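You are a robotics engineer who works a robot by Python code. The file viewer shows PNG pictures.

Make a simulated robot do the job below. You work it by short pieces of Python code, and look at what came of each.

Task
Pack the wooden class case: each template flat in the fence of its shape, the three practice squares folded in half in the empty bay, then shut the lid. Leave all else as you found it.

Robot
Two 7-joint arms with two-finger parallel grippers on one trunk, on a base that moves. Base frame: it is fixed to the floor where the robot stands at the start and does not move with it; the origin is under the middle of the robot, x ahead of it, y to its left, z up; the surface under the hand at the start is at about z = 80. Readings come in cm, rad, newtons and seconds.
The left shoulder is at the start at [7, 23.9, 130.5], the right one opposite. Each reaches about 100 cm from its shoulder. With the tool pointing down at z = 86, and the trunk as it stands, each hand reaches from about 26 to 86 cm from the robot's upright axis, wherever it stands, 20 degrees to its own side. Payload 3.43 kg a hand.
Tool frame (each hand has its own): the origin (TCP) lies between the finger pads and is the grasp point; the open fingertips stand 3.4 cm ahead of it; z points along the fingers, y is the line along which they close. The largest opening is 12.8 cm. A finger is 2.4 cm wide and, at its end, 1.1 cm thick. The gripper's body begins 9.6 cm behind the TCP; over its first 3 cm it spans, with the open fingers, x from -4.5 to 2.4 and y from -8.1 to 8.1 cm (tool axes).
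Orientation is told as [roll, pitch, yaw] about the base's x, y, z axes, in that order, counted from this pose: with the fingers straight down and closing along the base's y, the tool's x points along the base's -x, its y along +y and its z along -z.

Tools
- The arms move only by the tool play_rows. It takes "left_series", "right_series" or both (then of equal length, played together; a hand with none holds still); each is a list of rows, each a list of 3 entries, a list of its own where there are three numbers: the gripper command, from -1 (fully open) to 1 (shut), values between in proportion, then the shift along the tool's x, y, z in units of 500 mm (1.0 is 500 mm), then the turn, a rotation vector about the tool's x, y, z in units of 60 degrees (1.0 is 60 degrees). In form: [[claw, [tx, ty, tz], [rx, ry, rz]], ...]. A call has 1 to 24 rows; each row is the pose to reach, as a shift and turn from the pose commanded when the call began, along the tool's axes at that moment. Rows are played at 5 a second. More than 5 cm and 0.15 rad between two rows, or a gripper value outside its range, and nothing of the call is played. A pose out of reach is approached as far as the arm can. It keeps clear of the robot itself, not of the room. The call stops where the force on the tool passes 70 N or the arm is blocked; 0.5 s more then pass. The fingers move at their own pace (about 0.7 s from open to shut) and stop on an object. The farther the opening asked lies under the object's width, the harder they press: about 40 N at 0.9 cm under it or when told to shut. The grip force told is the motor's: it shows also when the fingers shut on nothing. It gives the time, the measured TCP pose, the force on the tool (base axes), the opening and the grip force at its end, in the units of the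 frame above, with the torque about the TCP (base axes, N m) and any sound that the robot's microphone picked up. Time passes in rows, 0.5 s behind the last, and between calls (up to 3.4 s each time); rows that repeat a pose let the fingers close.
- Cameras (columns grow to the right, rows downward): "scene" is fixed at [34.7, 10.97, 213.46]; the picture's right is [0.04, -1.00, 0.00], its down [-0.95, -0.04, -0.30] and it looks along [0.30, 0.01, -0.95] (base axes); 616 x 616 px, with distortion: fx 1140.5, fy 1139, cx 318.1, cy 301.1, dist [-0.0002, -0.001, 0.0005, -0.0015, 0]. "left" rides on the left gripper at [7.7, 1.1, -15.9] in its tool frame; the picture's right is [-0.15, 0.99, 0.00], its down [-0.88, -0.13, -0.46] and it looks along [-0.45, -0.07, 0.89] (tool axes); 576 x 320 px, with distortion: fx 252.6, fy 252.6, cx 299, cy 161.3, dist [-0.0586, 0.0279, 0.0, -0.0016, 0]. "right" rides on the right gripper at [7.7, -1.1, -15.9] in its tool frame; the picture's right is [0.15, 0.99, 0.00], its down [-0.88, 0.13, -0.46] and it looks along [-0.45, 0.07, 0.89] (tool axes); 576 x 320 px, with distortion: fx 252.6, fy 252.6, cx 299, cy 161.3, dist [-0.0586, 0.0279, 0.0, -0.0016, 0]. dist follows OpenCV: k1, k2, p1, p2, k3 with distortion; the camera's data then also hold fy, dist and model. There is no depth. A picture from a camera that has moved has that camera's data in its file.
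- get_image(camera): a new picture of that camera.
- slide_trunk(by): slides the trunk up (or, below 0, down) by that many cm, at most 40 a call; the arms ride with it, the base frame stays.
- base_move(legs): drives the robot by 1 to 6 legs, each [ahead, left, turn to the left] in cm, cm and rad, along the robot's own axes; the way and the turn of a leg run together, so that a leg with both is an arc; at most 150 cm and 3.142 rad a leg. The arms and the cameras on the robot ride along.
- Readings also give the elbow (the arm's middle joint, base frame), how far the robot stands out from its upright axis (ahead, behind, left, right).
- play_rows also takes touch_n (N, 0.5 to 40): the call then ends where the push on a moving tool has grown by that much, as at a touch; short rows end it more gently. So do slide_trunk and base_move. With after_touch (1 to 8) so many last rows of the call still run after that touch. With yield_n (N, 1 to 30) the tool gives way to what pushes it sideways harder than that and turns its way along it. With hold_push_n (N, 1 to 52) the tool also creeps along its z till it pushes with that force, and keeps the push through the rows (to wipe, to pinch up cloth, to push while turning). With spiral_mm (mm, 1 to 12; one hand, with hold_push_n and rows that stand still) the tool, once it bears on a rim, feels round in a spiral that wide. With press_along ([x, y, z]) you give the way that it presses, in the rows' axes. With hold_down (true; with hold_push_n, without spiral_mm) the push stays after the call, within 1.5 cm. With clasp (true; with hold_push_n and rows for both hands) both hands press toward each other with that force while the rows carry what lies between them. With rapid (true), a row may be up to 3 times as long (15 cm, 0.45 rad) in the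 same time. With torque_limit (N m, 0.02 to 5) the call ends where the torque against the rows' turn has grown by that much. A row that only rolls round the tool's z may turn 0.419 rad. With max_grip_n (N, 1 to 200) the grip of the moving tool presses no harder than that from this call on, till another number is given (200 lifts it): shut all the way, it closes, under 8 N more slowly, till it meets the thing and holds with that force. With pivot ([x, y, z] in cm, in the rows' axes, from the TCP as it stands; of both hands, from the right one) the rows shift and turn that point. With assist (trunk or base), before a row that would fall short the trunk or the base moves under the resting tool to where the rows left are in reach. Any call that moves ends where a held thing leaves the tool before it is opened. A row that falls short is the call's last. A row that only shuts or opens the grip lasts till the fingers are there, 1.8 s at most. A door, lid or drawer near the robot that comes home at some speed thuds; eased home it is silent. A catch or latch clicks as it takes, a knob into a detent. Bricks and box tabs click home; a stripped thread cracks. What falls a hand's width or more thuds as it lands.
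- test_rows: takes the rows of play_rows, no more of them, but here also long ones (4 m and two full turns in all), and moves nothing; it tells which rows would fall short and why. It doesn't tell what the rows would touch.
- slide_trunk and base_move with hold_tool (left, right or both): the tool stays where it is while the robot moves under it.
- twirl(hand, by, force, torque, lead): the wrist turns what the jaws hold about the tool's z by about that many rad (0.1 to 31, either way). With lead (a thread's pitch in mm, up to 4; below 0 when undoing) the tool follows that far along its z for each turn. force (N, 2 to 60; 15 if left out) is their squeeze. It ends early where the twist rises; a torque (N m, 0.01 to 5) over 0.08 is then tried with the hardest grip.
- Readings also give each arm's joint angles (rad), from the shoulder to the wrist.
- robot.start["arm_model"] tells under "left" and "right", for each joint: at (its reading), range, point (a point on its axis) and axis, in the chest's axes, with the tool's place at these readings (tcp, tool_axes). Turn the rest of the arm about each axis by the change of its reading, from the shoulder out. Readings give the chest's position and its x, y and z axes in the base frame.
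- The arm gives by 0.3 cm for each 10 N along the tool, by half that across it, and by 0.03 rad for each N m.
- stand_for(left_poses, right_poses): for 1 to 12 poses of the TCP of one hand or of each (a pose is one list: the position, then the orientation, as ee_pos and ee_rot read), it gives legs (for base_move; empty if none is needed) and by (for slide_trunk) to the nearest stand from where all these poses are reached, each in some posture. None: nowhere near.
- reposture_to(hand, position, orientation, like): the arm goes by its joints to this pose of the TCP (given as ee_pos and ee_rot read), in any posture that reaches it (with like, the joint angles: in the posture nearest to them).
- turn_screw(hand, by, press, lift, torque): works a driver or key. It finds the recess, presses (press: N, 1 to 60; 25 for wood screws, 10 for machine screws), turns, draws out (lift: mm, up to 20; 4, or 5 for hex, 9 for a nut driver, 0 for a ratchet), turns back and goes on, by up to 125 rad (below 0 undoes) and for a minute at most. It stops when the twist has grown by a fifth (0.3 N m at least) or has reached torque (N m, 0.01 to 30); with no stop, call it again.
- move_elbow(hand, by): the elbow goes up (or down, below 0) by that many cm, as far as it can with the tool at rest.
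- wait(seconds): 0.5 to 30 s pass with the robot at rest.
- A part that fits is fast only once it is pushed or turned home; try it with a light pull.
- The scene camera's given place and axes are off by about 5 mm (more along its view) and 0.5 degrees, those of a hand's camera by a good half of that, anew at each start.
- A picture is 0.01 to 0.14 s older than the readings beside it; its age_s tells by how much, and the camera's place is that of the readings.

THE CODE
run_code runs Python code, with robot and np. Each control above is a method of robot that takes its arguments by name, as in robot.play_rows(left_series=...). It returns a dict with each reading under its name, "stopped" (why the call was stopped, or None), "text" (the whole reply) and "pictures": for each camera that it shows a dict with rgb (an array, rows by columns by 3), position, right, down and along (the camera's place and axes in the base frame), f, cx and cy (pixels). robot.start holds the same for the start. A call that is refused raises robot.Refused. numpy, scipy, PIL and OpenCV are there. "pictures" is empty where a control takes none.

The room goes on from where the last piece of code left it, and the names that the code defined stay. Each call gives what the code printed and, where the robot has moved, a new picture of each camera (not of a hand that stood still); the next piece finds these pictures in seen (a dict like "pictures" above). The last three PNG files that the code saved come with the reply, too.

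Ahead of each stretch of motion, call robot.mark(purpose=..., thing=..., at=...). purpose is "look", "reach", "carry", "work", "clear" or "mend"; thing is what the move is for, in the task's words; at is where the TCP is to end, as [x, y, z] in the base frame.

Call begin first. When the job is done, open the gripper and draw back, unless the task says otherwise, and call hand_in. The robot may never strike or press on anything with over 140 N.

Request:
begin()

```text
The code runs in /workdir/runs/start0.
t: 0.0
left_ee_pos: [59.14, 25.04, 117.0]
left_ee_rot: [0.0, 0.002, 0.002]
left_wrist_force: [0.0, 0.0, 0.0]
left_ft_torque: [0.0, 0.0, 0.0]
left_opening: 12.81
left_finger_force: 0.1
left_joint angles: [1.635, 0.784, -1.379, 1.82, -1.468, 1.789, -2.087]
left_elbow: [39.5, 51.9, 133.2]
right_ee_pos: [56.2, -20.05, 120.23]
right_ee_rot: [0.002, 0.0, 0.0]
right_wrist_force: [0.0, 0.0, 0.0]
right_ft_torque: [0.0, 0.0, 0.0]
right_opening: 12.81
right_finger_force: 0.1
right_joint angles: [1.803, 0.721, -1.513, 1.892, -1.34, 1.71, -1.951]
right_elbow: [40.3, -49.8, 138.6]
trunk travel left (down, up): [-78.5, 15.5]
robot x, y, heading: [-0.12, -0.05, -0.001]
stands out: [64.0, 30.0, 60.0, 57.0]
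chest position: [0.56, 0.02, 130.43]
chest axes: [[1.0, 0.0, -0.0043], [0.0, 1.0, -0.0002], [0.0043, 0.0002, 1.0]]
at 0 s; pictures: scene, right, left
```

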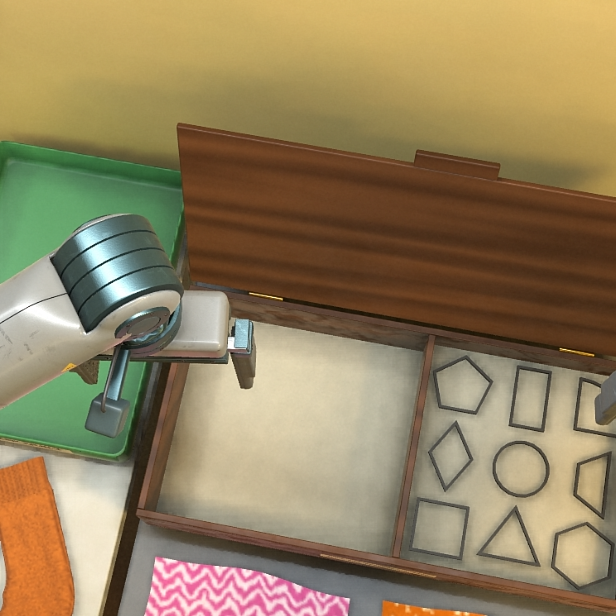

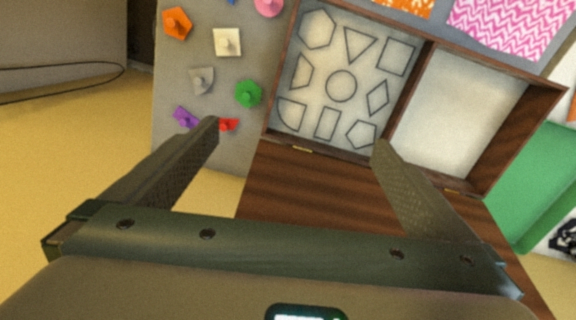

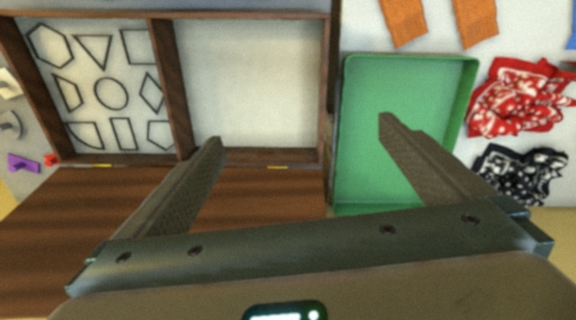

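```python
import numpy as np, cv2, json, os
from PIL import Image
S=robot.start
print(S.keys())
for k,v in S['pictures'].items():
    print(k,{a:(b if a!='rgb' else b.shape) for a,b in v.items()})
print(json.dumps(S['arm_model'],default=lambda o:o.tolist()))
def save(p,name,sc=2,box=None):
    im=p['rgb'] if isinstance(p,dict) else p
    if box: im=im[box[1]:box[3],box[0]:box[2]]
    im=cv2.resize(im,None,fx=sc,fy=sc,interpolation=cv2.INTER_CUBIC)
    Image.fromarray(im).save(name)
save(S['pictures']['scene'],'s.png',2)
save(S['pictures']['right'],'r.png',3)
save(S['pictures']['left'],'l.png',3)
print(os.getcwd())
```

```text
dict_keys(['stopped', 'text', 't', 'left_ee_pos', 'left_ee_rot', 'left_wrist_force', 'left_ft_torque', 'left_opening', 'left_finger_force', 'left_joint angles', 'left_elbow', 'right_ee_pos', 'right_ee_rot', 'right_wrist_force', 'right_ft_torque', 'right_opening', 'right_finger_force', 'right_joint angles', 'right_elbow', 'trunk travel left (down, up)', 'robot x, y, heading', 'stands out', 'chest position', 'chest axes', 'pictures', 'arm_model'])
scene {'position': array([ 34.7 ,  10.97, 213.46]), 'right': array([ 0.0377, -0.9993,  0.    ]), 'down': array([-0.952 , -0.036 , -0.3038]), 'along': array([ 0.3036,  0.0115, -0.9527]), 'f': 1140.5, 'cx': 318.1, 'cy': 301.1, 'fy': 1139.0, 'dist': array([-0.0002, -0.001 ,  0.0005, -0.0015,  0.    ]), 'model': 'radial', 'age_s': 0.038, 'rgb': (616, 616, 3)}
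right {'position': array([ 48.37, -21.29, 136.07]), 'right': array([-0.1474,  0.989 ,  0.0012]), 'down': array([0.8803, 0.1307, 0.4561]), 'along': array([ 0.4509,  0.0683, -0.8899]), 'f': 252.6, 'cx': 299.0, 'cy': 161.3, 'fy': 252.6, 'dist': array([-0.0586,  0.0279,  0.    , -0.0016,  0.    ]), 'model': 'radial', 'age_s': 0.018, 'rgb': (320, 576, 3)}
left {'position': array([ 51.5 ,  26.38, 132.89]), 'right': array([ 1.448e-01,  9.895e-01, -6.000e-04]), 'down': array([ 0.8813, -0.1287,  0.4548]), 'along': array([ 0.4499, -0.0664, -0.8906]), 'f': 252.6, 'cx': 299.0, 'cy': 161.3, 'fy': 252.6, 'dist': array([-0.0586,  0.0279,  0.    , -0.0016,  0.    ]), 'model': 'radial', 'age_s': 0.036, 'rgb': (320, 576, 3)}
{"left": {"at": [1.63625, 0.78313, -1.37794, 1.81985, -1.46765, 1.78879, -2.08811], "range": [[-1.15192, 2.96706], [-0.40143, 2.56563], [-2.56563, 2.56563], [0.03491, 2.51327], [-2.86234, 2.86234], [-2.00713, 2.00713], [-3.00197, 3.00197]], "point": [[6.44, 16.31, 0.07], [6.44, 23.92, 0.07], [15.53, 32.99, 0.7], [38.94, 51.88, 2.97], [46.91, 44.41, 5.68], [57.95, 25.0, 10.71], [57.99, 25.0, 5.21]], "axis": [[0.0, -1.0, -0.0002], [-0.0697, -0.0002, 0.9976], [-0.707, -0.7055, -0.0495], [0.2032, -0.1357, -0.9697], [-0.4822, 0.8481, -0.2197], [0.8686, 0.4955, 0.0066], [-0.0075, -0.0001, 1.0]], "slides": [false, false, false, false, false, false, false], "tcp": [58.13, 25.0, -12.89], "tool_axes": [[-1.0, -0.001, -0.0075], [-0.001, 1.0, 0.0001], [0.0075, 0.0001, -1.0]]}, "right": {"at": [1.80327, 0.72152, -1.51355, 1.89159, -1.33989, 1.71042, -1.95058], "range": [[-1.15192, 2.96706], [-0.40143, 2.56563], [-2.56563, 2.56563], [0.03491, 2.51327], [-2.86234, 2.86234], [-2.00713, 2.00713], [-3.00197, 3.00197]], "point": [[6.44, -16.35, 0.06], [6.44, -23.96, 0.06], [15.82, -32.45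, 2.32], [39.76, -49.81, 8.29], [46.6, -41.18, 10.6], [54.96, -20.13, 13.91], [55.01, -20.12, 8.41]], "axis": [[0.0, -1.0, -0.0002], [0.2346, 0.0002, -0.9721], [0.7299, -0.6605, 0.176], [-0.271, -0.0431, 0.9616], [0.3654, 0.9196, 0.1442], [-0.9289, 0.3703, -0.0072], [0.0085, 0.0021, -1.0]], "slides": [false, false, false, false, false, false, false], "tcp": [55.17, -20.09, -9.69], "tool_axes": [[-1.0, -0.0005, -0.0085], [-0.0006, 1.0, 0.0021], [0.0085, 0.0021, -1.0]]}}
/workdir/runs/start0
at 0 s; pictures: s.png, r.png, l.png
```

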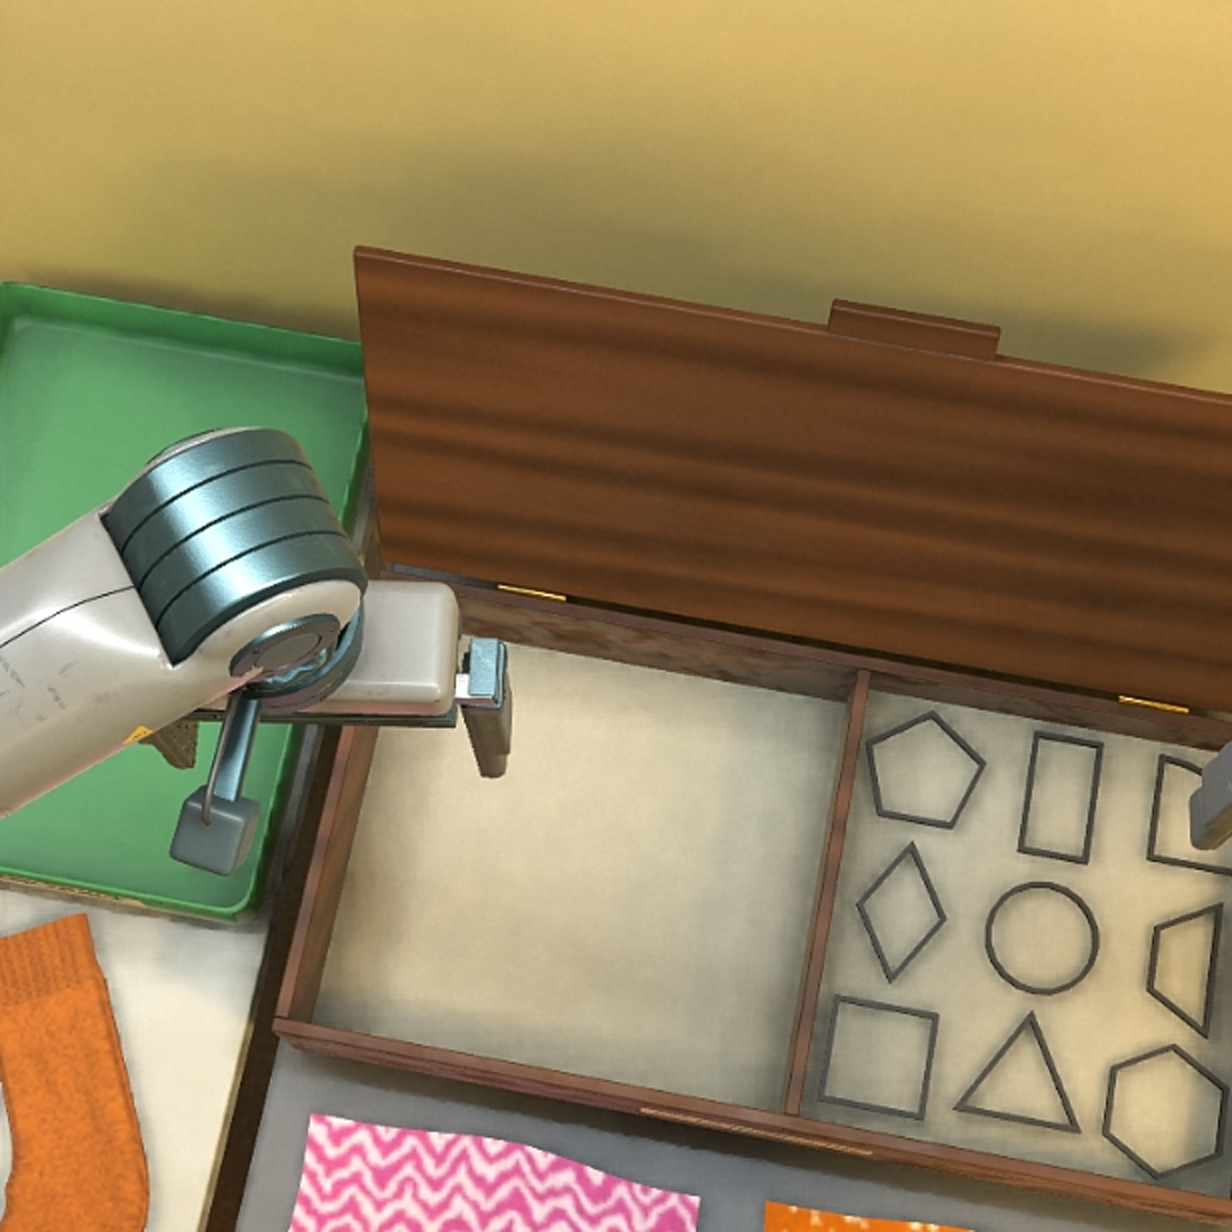

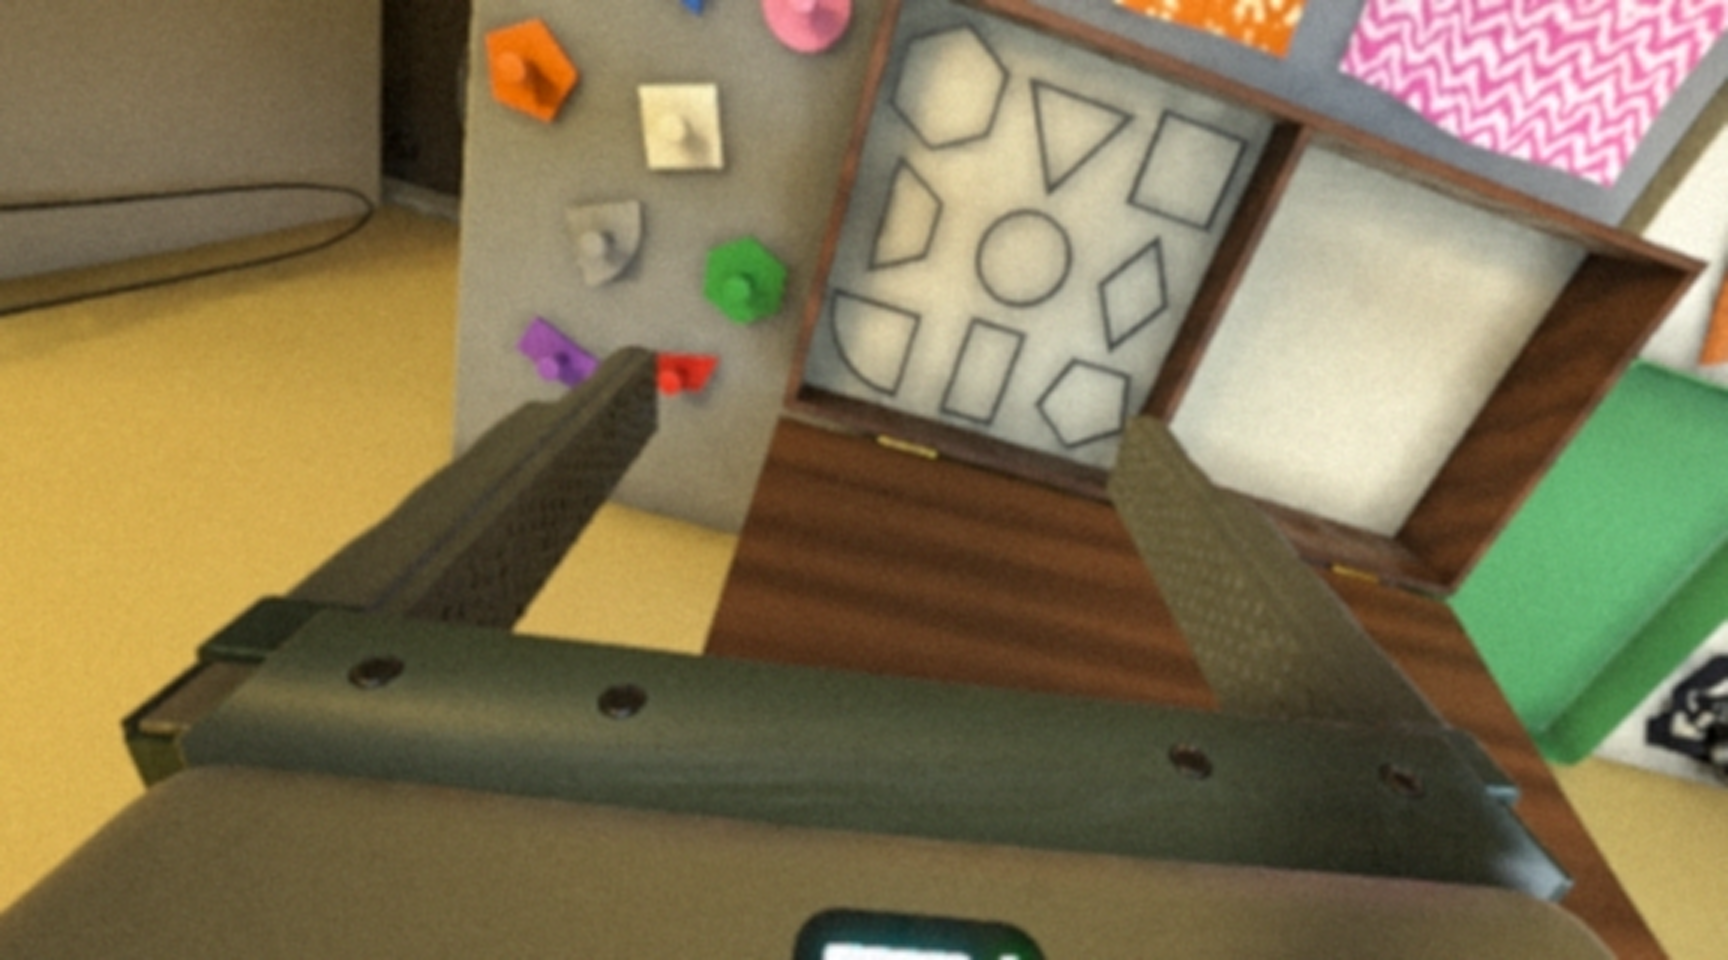

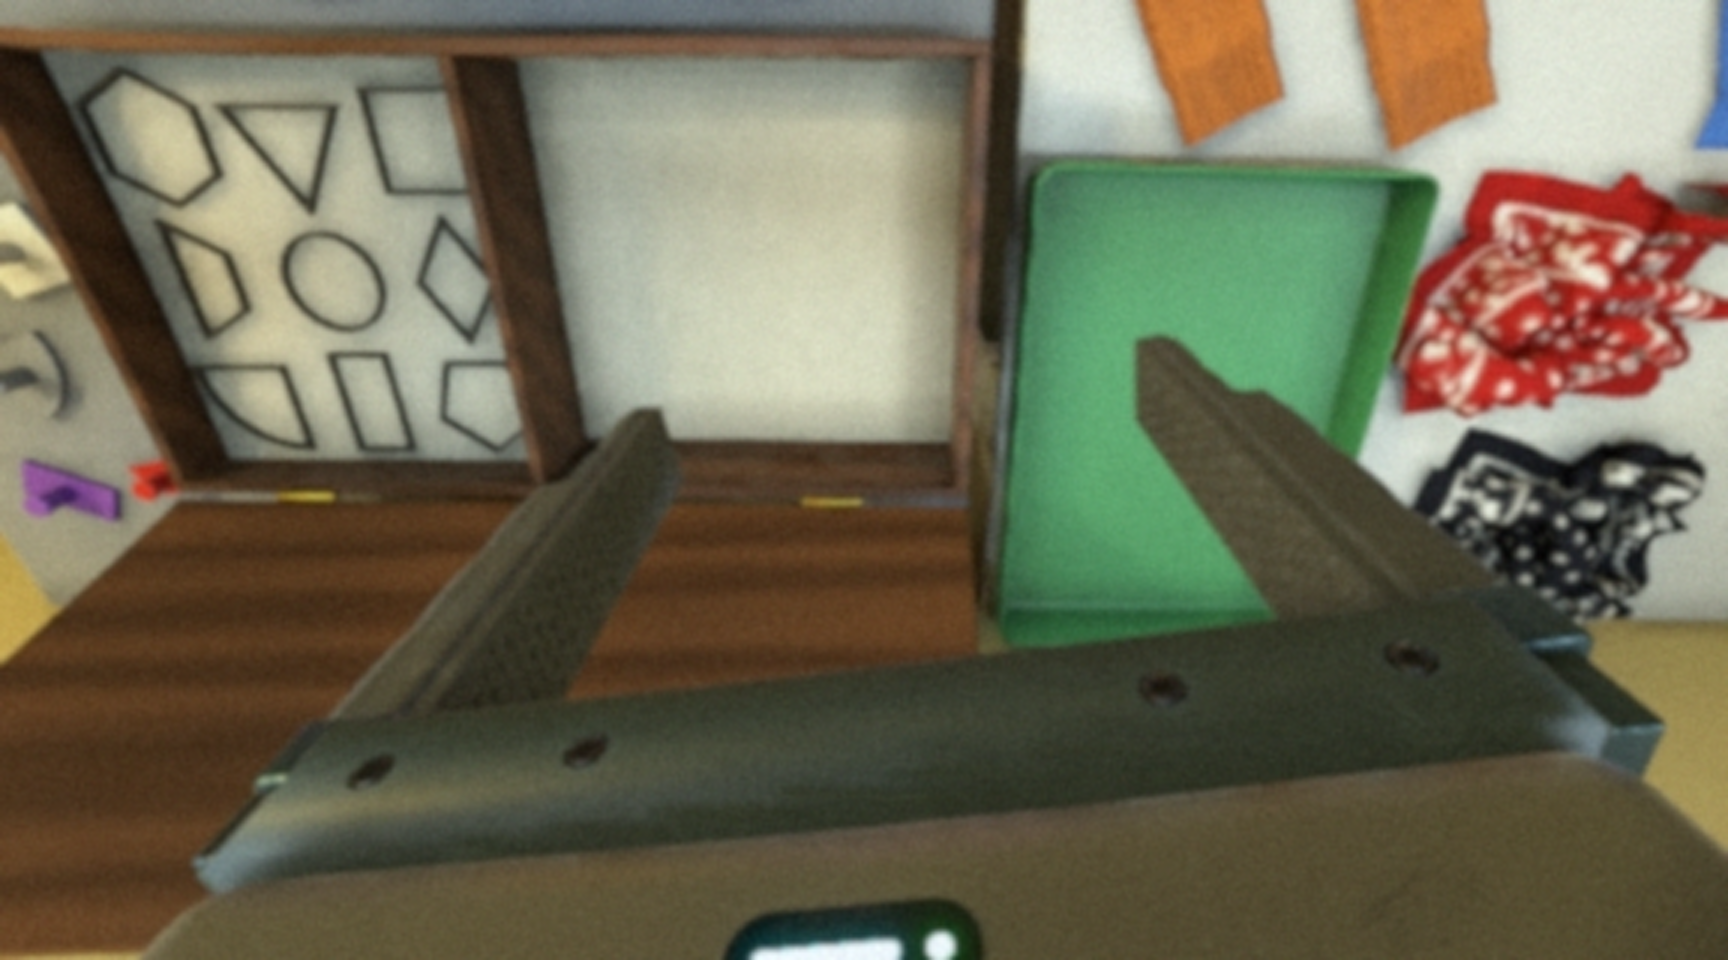

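```python
from scipy.spatial.transform import Rotation as Rot
from scipy.optimize import least_squares
np.set_printoptions(precision=2,suppress=True,linewidth=160)
def KD(p): return np.array([[p['f'],0,p['cx']],[0,p.get('fy',p['f']),p['cy']],[0,0,1.]]), np.array(p['dist'],float)
def Rc(p):
    M=np.array([p['right'],p['down'],p['along']],float).T
    u,_,vt=np.linalg.svd(M); return u@vt
def rays(p,uv):
    K,D=KD(p); uv=np.array(uv,float).reshape(-1,1,2)
    n=cv2.undistortPointsIter(uv,K,D,None,None,(3,50,1e-9)).reshape(-1,2)
    d=np.c_[n,np.ones(len(n))]@Rc(p).T
    return d/np.linalg.norm(d,axis=1,keepdims=True)
def onz(p,uv,z):
    d=rays(p,uv); o=np.array(p['position'],float)
    t=(z-o[2])/d[:,2]; r=o+d*t[:,None]
    return r[0] if np.ndim(uv)==1 else r
def proj(p,P):
    P=np.array(P,float); one=P.ndim==1; P=P.reshape(-1,3)
    c=(P-np.array(p['position']))@Rc(p); K,D=KD(p)
    x=c[:,0]/c[:,2]; y=c[:,1]/c[:,2]; r2=x*x+y*y
    k=1+D[0]*r2+D[1]*r2**2+D[4]*r2**3
    xd=x*k+2*D[2]*x*y+D[3]*(r2+2*x*x); yd=y*k+D[2]*(r2+2*y*y)+2*D[3]*x*y
    r=np.c_[K[0,0]*xd+K[0,2],K[1,1]*yd+K[1,2]]
    return r[0] if one else r
def tri(obs):
    A=np.zeros((3,3)); b=np.zeros(3)
    for p,uv in obs:
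        d=rays(p,uv)[0]; M=np.eye(3)-np.outer(d,d); A+=M; b+=M@np.array(p['position'])
    X=np.linalg.solve(A,b)
    return X,[np.round(proj(p,X)-np.array(uv),1) for p,uv in obs]
PS,PR,PL=[S['pictures'][k] for k in('scene','right','left')]
def u(x,y,s): return ((x+.5)/s-.5,(y+.5)/s-.5)
pts={'tri apex':((1032,1014),(1051,191),(312,210)),
'tri L':((957,1108),(1131,118),(334,105)),
'tri R':((1077,1130),(1032,81),(220,105)),
'rect far L':((1036,733),(991,424),(412,449)),
'rect near R':((1086,862),(973,320),(331,354)),
'hex near':((1157,1176),(969,24),(122,69)),
'rh near':((891,979),(1159,240),(442,217)),
'case near L top':((275,1022),(1706,263),(990,40)),
'div near top':((792,1112),(1303,124),(447,57)),
'hinge L':((532,593),(1355,573),(832,502)),
'hinge R':((1153,704),(907,447),(306,496)),
}
for k,(a,b,c) in pts.items():
    print(k,*tri([(PS,u(*a,2)),(PR,u(*b,3)),(PL,u(*c,3))]))
    print('     hands',*tri([(PR,u(*b,3)),(PL,u(*c,3))]))
for k,uv in dict(orange=(530,72),sq=(681,127),grey=(605,238),green=(745,280),purple=(560,355),red=(680,372),pink=(806,10),blue=(697,10),tabR=(470,0),tabR2=(455,450),tabfar=(610,500),tabfar2=(740,533),pink1=(1612,187),pink2=(1340,70),or1=(1285,57)).items():
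    print(k,onz(PR,u(*uv,3),80))
for uv in [(0,0),(615,0),(0,615),(615,615)]: print(onz(PS,uv,80))
```

```text
tri apex [ 52.1  -10.61  84.18] [array([-0.2,  3. ]), array([0.1, 0.3]), array([0.3, 1.6])]
     hands [ 51.93 -10.61  84.08] [array([ 0.2, -0.6]), array([0.2, 0.6])]
tri L [46.87 -6.5  83.98] [array([0.7, 2.1]), array([ 0.8, -0.7]), array([0.9, 2.3])]
     hands [46.75 -6.56 83.89] [array([ 0.5, -1.4]), array([0.6, 1.6])]
tri R [ 45.88 -13.13  84.04] [array([0.7, 2.5]), array([ 0.7, -0.4]), array([0.9, 2.2])]
     hands [ 45.73 -13.2   83.91] [array([ 0.4, -1.3]), array([0.7, 1.4])]
rect far L [ 68.51 -11.2   84.28] [array([1. , 2.1]), array([ 0.3, -0.3]), array([0.7, 1.4])]
     hands [ 68.38 -11.27  84.3 ] [array([ 0.2, -0.9]), array([0.1, 0.9])]
rect near R [ 61.07 -13.97  84.  ] [array([0.7, 1.7]), array([ 0.4, -0.6]), array([0.7, 1.6])]
     hands [ 60.98 -14.01  83.98] [array([ 0.2, -1.1]), array([0.3, 1.2])]
hex near [ 43.49 -17.49  84.13] [array([0.9, 3.1]), array([ 0.9, -0.2]), array([1.2, 2.6])]
     hands [ 43.3  -17.61  83.94] [array([ 0.3, -1.4]), array([0.9, 1.5])]
rh near [53.84 -2.69 84.1 ] [array([-0. ,  2.4]), array([ 0.3, -0.4]), array([0.5, 2. ])]
     hands [53.71 -2.7  84.04] [array([ 0.4, -1.1]), array([0.3, 1.2])]
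case near L top [49.52 31.37 87.96] [array([-1.3,  3.9]), array([0.2, 0.8]), array([-0.9,  2.3])]
     hands [49.3  31.57 87.67] [array([ 0.4, -0.5]), array([0. , 0.7])]
div near top [45.86  2.87 87.3 ] [array([0.9, 3.6]), array([0.5, 0.9]), array([0.6, 1.7])]
     hands [45.66  2.8  87.17] [array([ 0.2, -0.4]), array([0.2, 0.5])]
hinge L [74.94 18.5  88.12] [array([0.3, 0.6]), array([ 0.1, -0.4]), array([0.3, 0.8])]
     hands [74.88 18.46 88.15] [array([ 0.1, -0.5]), array([0.1, 0.6])]
hinge R [ 69.55 -17.32  87.96] [array([1.5, 1.7]), array([ 0.6, -0.7]), array([0.8, 1.6])]
     hands [ 69.44 -17.41  87.96] [array([ 0.2, -1.2]), array([0.2, 1.2])]
orange [ 50.01 -45.53  80.  ]
sq [ 52.   -35.51  80.  ]
grey [ 60.13 -40.76  80.  ]
green [ 61.72 -30.57  80.  ]
purple [ 69.47 -44.42  80.  ]
red [ 69.53 -35.16  80.  ]
pink [ 43.93 -27.79  80.  ]
blue [ 44.92 -34.69  80.  ]
tabR [ 46.37 -49.09  80.  ]
tabR2 [ 78.94 -53.53  80.  ]
tabfar [ 81.77 -40.84  80.  ]
tabfar2 [ 83.38 -29.75  80.  ]
pink1 [45.7  29.93 80.  ]
pink2 [41.81  7.56 80.  ]
or1 [41.69  3.62 80.  ]
[118.03  56.76  80.  ]
[121.22 -25.69  80.  ]
[38.7 47.  80. ]
[ 41.27 -22.37  80.  ]
at 0 s; pictures: none, as the robot has not moved
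```

```python
def grab(cam,n=4):
    ps=[]
    for i in range(n):
        r=robot.get_image(camera=cam); ps.append(r['pictures'][cam])
    p=dict(ps[-1]); p['f32']=np.mean([q['rgb'].astype(np.float32) for q in ps],0)
    p['rgb']=np.clip(p['f32']+.5,0,255).astype(np.uint8); p['reading']={k:v for k,v in r.items() if k!='pictures'}
    return p
S0=grab('scene',6); R0=grab('right',6); L0=grab('left',6)
print(R0['reading'])
print(R0['position'],R0['along'],PR['position'])
save(S0,'s.png',5,(380,330,616,616))
save(R0,'r.png',7,(140,0,300,150))
print('pink corner',tri([(PS,u(311,1114,2)),(PR,u(1612,187,3))]))
print('pink corner2',tri([(PS,u(699,1196,2)),(PR,u(1340,70,3))]))
print('or corner',tri([(PS,u(765,1201,2)),(PR,u(1285,57,3))]))
print('purple knob',tri([(PL,u(38,499,3)),(PR,u(548,367,3))]))
print('purple c',tri([(PL,u(25,461,3)),(PR,u(540,317,3))]))
print('red knob',tri([(PL,u(143,488,3)),(PR,u(670,381,3))]))
for z in (100,105,110,112,115): print(z,onz(PS,u(356,247,2),z),onz(PS,u(833,299,2),z),onz(PS,u(1000,326,2),z),onz(PS,u(1231,394,2),z))
print(onz(PS,u(384,567,2),88.5))
```

```text
{'stopped': None, 'text': 'taken', 'taken': ''}
[ 48.37 -21.29 136.07] [ 0.45  0.07 -0.89] [ 48.37 -21.29 136.07]
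pink corner (array([45.74, 30.05, 79.88]), [array([0. , 0.4]), array([-0.1,  0.2])])
pink corner2 (array([41.92,  7.66, 79.89]), [array([0.3, 1.1]), array([-0. ,  0.7])])
or corner (array([41.78,  3.88, 79.54]), [array([0.4, 1.4]), array([-0. ,  0.9])])
purple knob (array([ 69.33, -44.52,  81.8 ]), [array([0.4, 2.1]), array([ 0.4, -2.2])])
purple c (array([ 66.49, -45.85,  79.76]), [array([0.3, 1. ]), array([ 0.1, -1.1])])
red knob (array([ 69.21, -35.29,  82.24]), [array([0.2, 1.2]), array([ 0.2, -1.2])])
100 [ 90.8   28.51 100.  ] [ 88.66   2.29 100.  ] [ 87.4  -6.8 100. ] [ 83.87 -19.2  100.  ]
105 [ 88.33  27.74 105.  ] [ 86.28   2.67 105.  ] [ 85.08  -6.02 105.  ] [ 81.7  -17.87 105.  ]
110 [ 85.85  26.97 110.  ] [ 83.91   3.05 110.  ] [ 82.75  -5.24 110.  ] [ 79.53 -16.54 110.  ]
112 [ 84.87  26.66 112.  ] [ 82.95   3.21 112.  ] [ 81.82  -4.92 112.  ] [ 78.67 -16.01 112.  ]
115 [ 83.38  26.19 115.  ] [ 81.53   3.44 115.  ] [ 80.43  -4.45 115.  ] [ 77.37 -15.21 115.  ]
[76.14 27.14 88.5 ]
at 0 s; pictures: s.png, r.png
```

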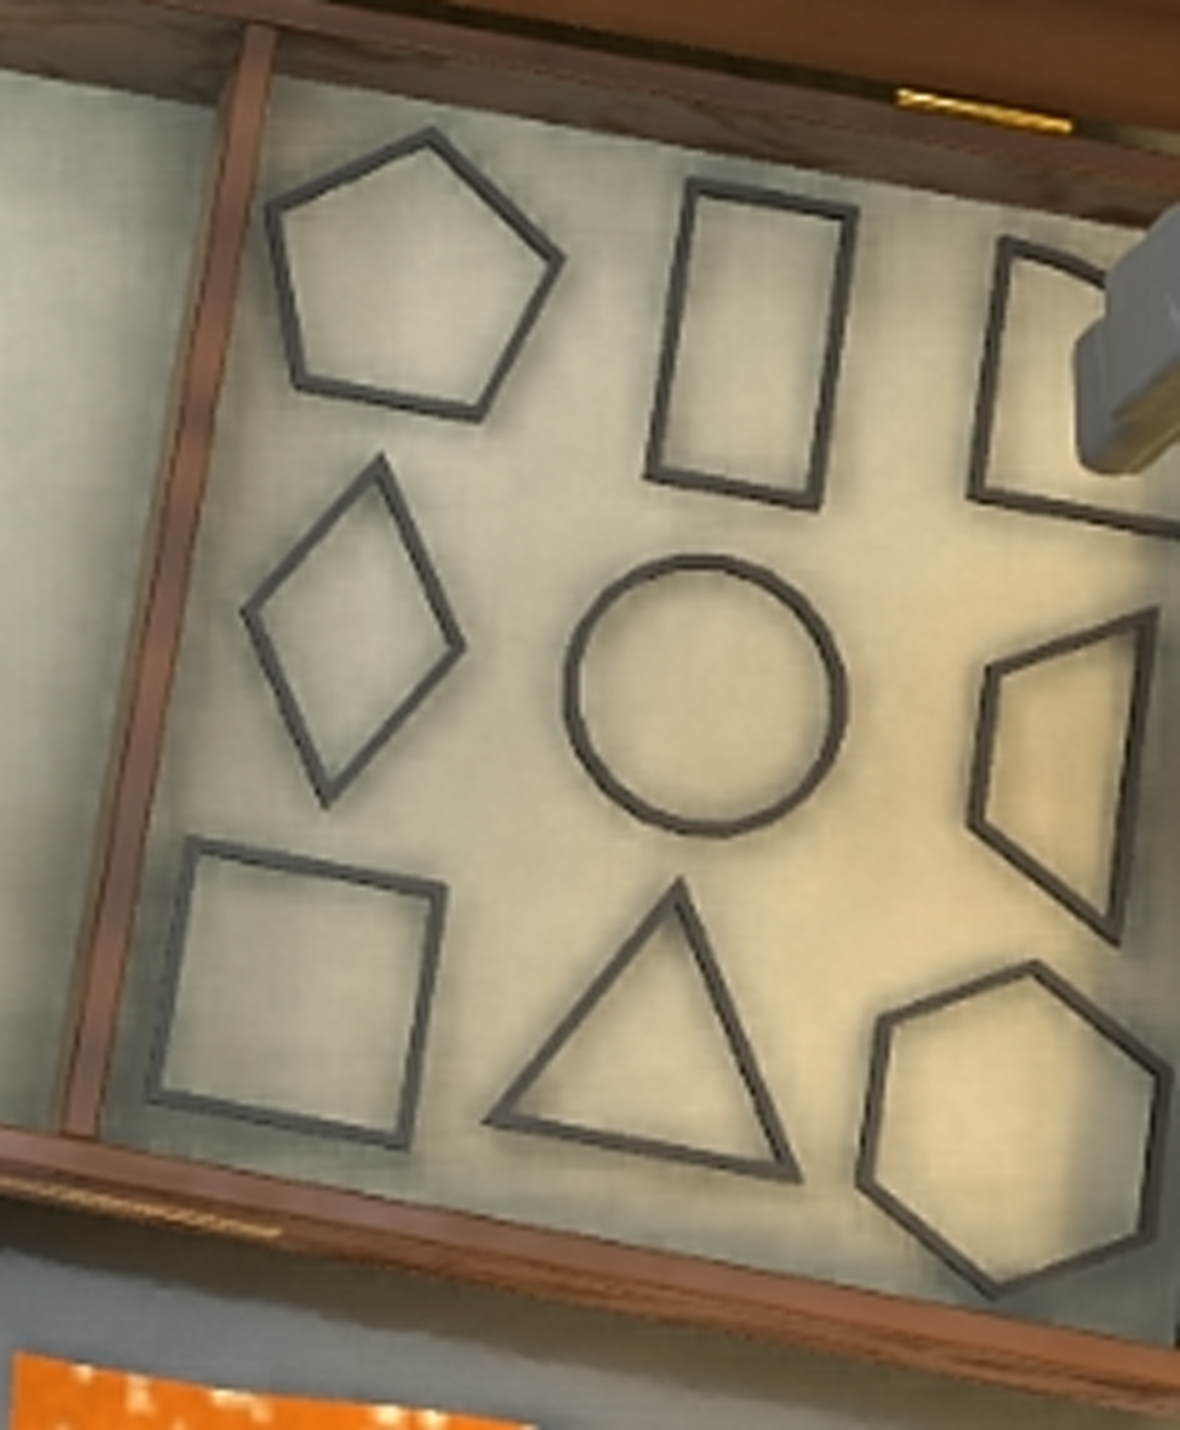

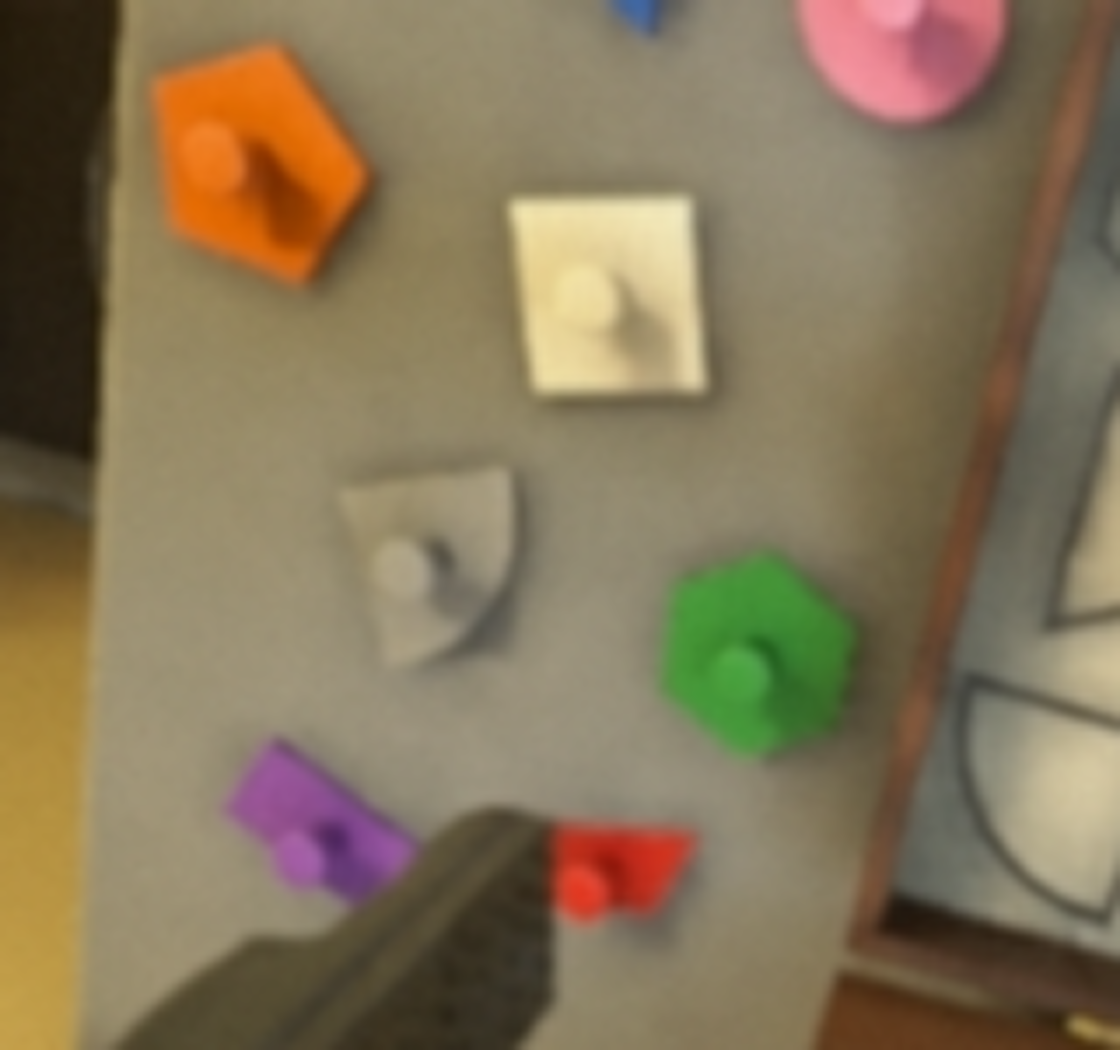

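```python
from scipy.spatial.transform import Slerp
Rdown=np.diag([-1.,1,-1])
def Rof(rpy): return Rot.from_euler('xyz',rpy).as_matrix()@Rdown
def rpyof(R): return Rot.from_matrix(R@Rdown).as_euler('xyz')
def Ryaw(deg,pitch=0,roll=0):
    return Rof([np.radians(roll),np.radians(pitch),np.radians(deg)])
ST={k:v for k,v in S.items() if k not in('pictures','arm_model')}
GR={'left':-1.,'right':-1.}
def upd(r):
    for k,v in r.items():
        if k!='pictures': ST[k]=v
    return r
def pose(h): return np.array(ST[h+'_ee_pos'],float),Rof(ST[h+'_ee_rot'])
def g_of(cm): return float(np.clip(1-cm/6.405,-1,1))
def row(p0,R0_,p,R,g):
    return [float(g),[float(x) for x in R0_.T@(np.array(p)-p0)/50.],[float(x) for x in Rot.from_matrix(R0_.T@R).as_rotvec()/np.radians(60)]]
def dense(P,Rs,G,rad):
    # polyline with rounded corners; returns dense positions, rotations, grips
    P=[np.array(p,float) for p in P]; n=len(P)
    sl=Slerp(np.arange(n),Rot.from_matrix(np.array(Rs)))
    def at(t):
        i=min(int(t),n-2); return P[i]+(P[i+1]-P[i])*(t-i)
    ts=np.linspace(0,n-1,(n-1)*200+1); pts=np.array([at(t) for t in ts])
    for i in range(1,n-1):
        la=np.linalg.norm(P[i]-P[i-1]); lb=np.linalg.norm(P[i+1]-P[i])
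        if min(la,lb)<1e-3: continue
        fa=min(.5,rad/la); fb=min(.5,rad/lb)
        A=at(i-fa); B=at(i+fb)
        m=(ts>=i-fa)&(ts<=i+fb); t=ts[m]
        w=np.where(t<i,.5*(t-(i-fa))/fa,.5+.5*(t-i)/fb)[:,None]
        pts[m]=(1-w)**2*A+2*w*(1-w)*P[i]+w**2*B
    return ts,pts,sl(ts),np.interp(ts,np.arange(n),G)
def plan(h,wps,v=4.0,w=0.135,rad=3.,nmin=2,n=None):
    p0,R0_=pose(h); P=[p0];Rs=[R0_];G=[GR[h]]
    for wp in wps:
        P.append(wp[0]); Rs.append(wp[1] if len(wp)>1 and wp[1] is not None else Rs[-1]); G.append(wp[2] if len(wp)>2 and wp[2] is not None else G[-1])
    ts,pts,rr,gg=dense(P,Rs,G,rad)
    ds=np.maximum(np.linalg.norm(np.diff(pts,axis=0),axis=1)/v,(rr[:-1].inv()*rr[1:]).magnitude()/w)+1e-7
    s=np.r_[0,np.cumsum(ds)]; L=s[-1]
    if n is None: n=max(nmin,int(np.ceil(L+1.5)))
    wt=np.ones(n)
    if n>=4: wt[0]=.55; wt[-1]=.3; wt[-2]=.7
    elif n>=2: wt[-1]=.55
    q=np.cumsum(wt)/wt.sum()*L
    tq=np.interp(q,s,ts); sl=Slerp(ts,rr)
    out=[(np.array([np.interp(t,ts,pts[:,k]) for k in range(3)]),sl([min(t,ts[-1])]).as_matrix()[0],float(np.interp(t,ts,gg))) for t in tq]
    return out
def brief(r,hs=('left','right')):
    s='t=%s stopped=%s'%(r.get('t'),r.get('stopped'))
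    for h in hs:
        s+='\n %s pos %s rpy %s F %s T %s open %s grip %s q %s'%(h,ST[h+'_ee_pos'],np.round(np.degrees(ST[h+'_ee_rot']),1),ST[h+'_wrist_force'],ST[h+'_ft_torque'],ST[h+'_opening'],ST[h+'_finger_force'],np.round(ST[h+'_joint angles'],2))
    known=set(S.keys())
    for k in r:
        if k not in known: s+='\n  %s: %s'%(k,r[k])
    print(s)
def play(seqs,quiet=False,**kw):
    N=len(next(iter(seqs.values()))); i=0
    while i<N:
        j=min(N,i+24); a={}
        for h,sq in seqs.items():
            p0,R0_=pose(h); a[h+'_series']=[row(p0,R0_,*x) for x in sq[i:j]]
        r=upd(robot.play_rows(**a,**kw))
        for h,sq in seqs.items(): GR[h]=sq[j-1][2]
        i=j
        if r['stopped']: break
    if not quiet: brief(r,tuple(seqs))
    return r
def move(h,wps,v=4.0,w=0.135,rad=3.,nmin=2,**kw):
    return play({h:plan(h,wps,v,w,rad,nmin)},**kw)
def test(h,poses):
    p0,R0_=pose(h)
    r=robot.test_rows(**{h+'_series':[row(p0,R0_,p,R,GR[h]) for p,R in poses]})
    return r['text']
def shot(h,n=3):
    p=grab(h,n)
    if h!='scene': p['tp'],p['tR']=pose(h); p['open']=ST[h+'_opening']
    p['cam']=h
    return p
for p,h in((R0,'right'),(L0,'left')): p['tp'],p['tR']=pose(h); p['cam']=h
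for nm,pos,y in [('circle',(44,-28,84.5),-60),('circle',(44,-28,84.5),-90),('quarter',(60,-41,84.5),55),('quarter',(60,-41,84.5),80),('rect',(69.3,-44,84.5),55),('trap',(69,-35,84.5),-95),('fenceq',(63,-20,88.5),-20),('blue',(40,-35,84.5),45)]:
    print(nm,y,test('right',[((pos[0],pos[1],100),Ryaw(y/2)),(pos,Ryaw(y))]))
```

```text
circle -60 every row is in reach
circle -90 every row is in reach
quarter 55 right hand would fall short: row 2 (row 2: joint 7 at its end (1 is at the shoulder); short by 13.4 cm and 0.419 rad; another posture of the arm reaches the last pose; with assist the robot looks for a place from which the rows are in reach)
quarter 80 right hand would fall short: row 1, 2 (row 1: joint 7 at its end (1 is at the shoulder); short by 3.7 cm and 0.087 rad; another posture of the arm reaches the last pose; with assist the robot looks for a place from which the rows are in reach)
rect 55 right hand would fall short: row 1, 2 (row 1: joint 7 at its end (1 is at the shoulder); short by 4.9 cm and 0.07 rad; another posture of the arm reaches the last pose; with assist the robot looks for a place from which the rows are in reach)
trap -95 every row is in reach
fenceq -20 every row is in reach
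blue 45 every row is in reach
at 0 s; pictures: scene
```

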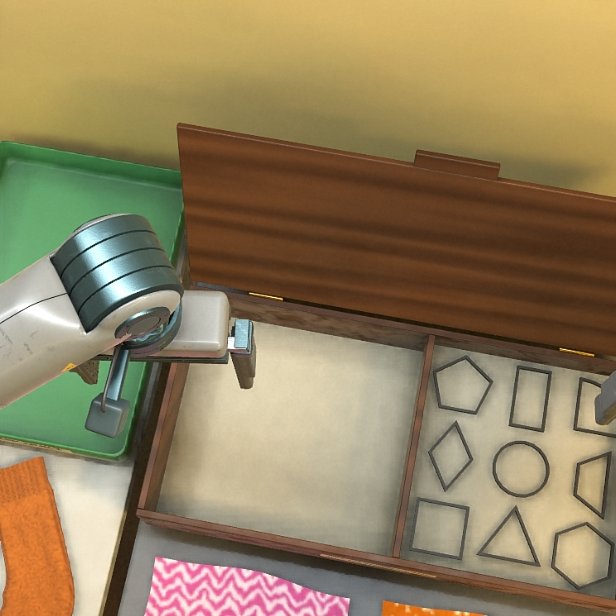

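```python
robot.mark(purpose='reach',thing='circle template',at=[44,-27.8,84.6])
r=move('right',[((44,-27.8,103),Ryaw(-55),g_of(4.5))])
R1=shot('right',4); S1=shot('scene',6)
save(R1,'r.png',3); save(S1,'s.png',2)
```

```text
t=3.0 stopped=None
 right pos [43.91, -27.88, 103.09] rpy [  0.   -0.2 -54.7] F [0.1, 0.4, 0.9] T [-0.07, 0.05, -0.01] open 4.54 grip 0.1 q [ 1.57  1.04 -1.69  2.34 -1.66  1.49 -0.88]
  right joints allow a turn about the tool's z of: [3.84, -2.094]
at 3 s; pictures: scene, right, r.png, s.png
```

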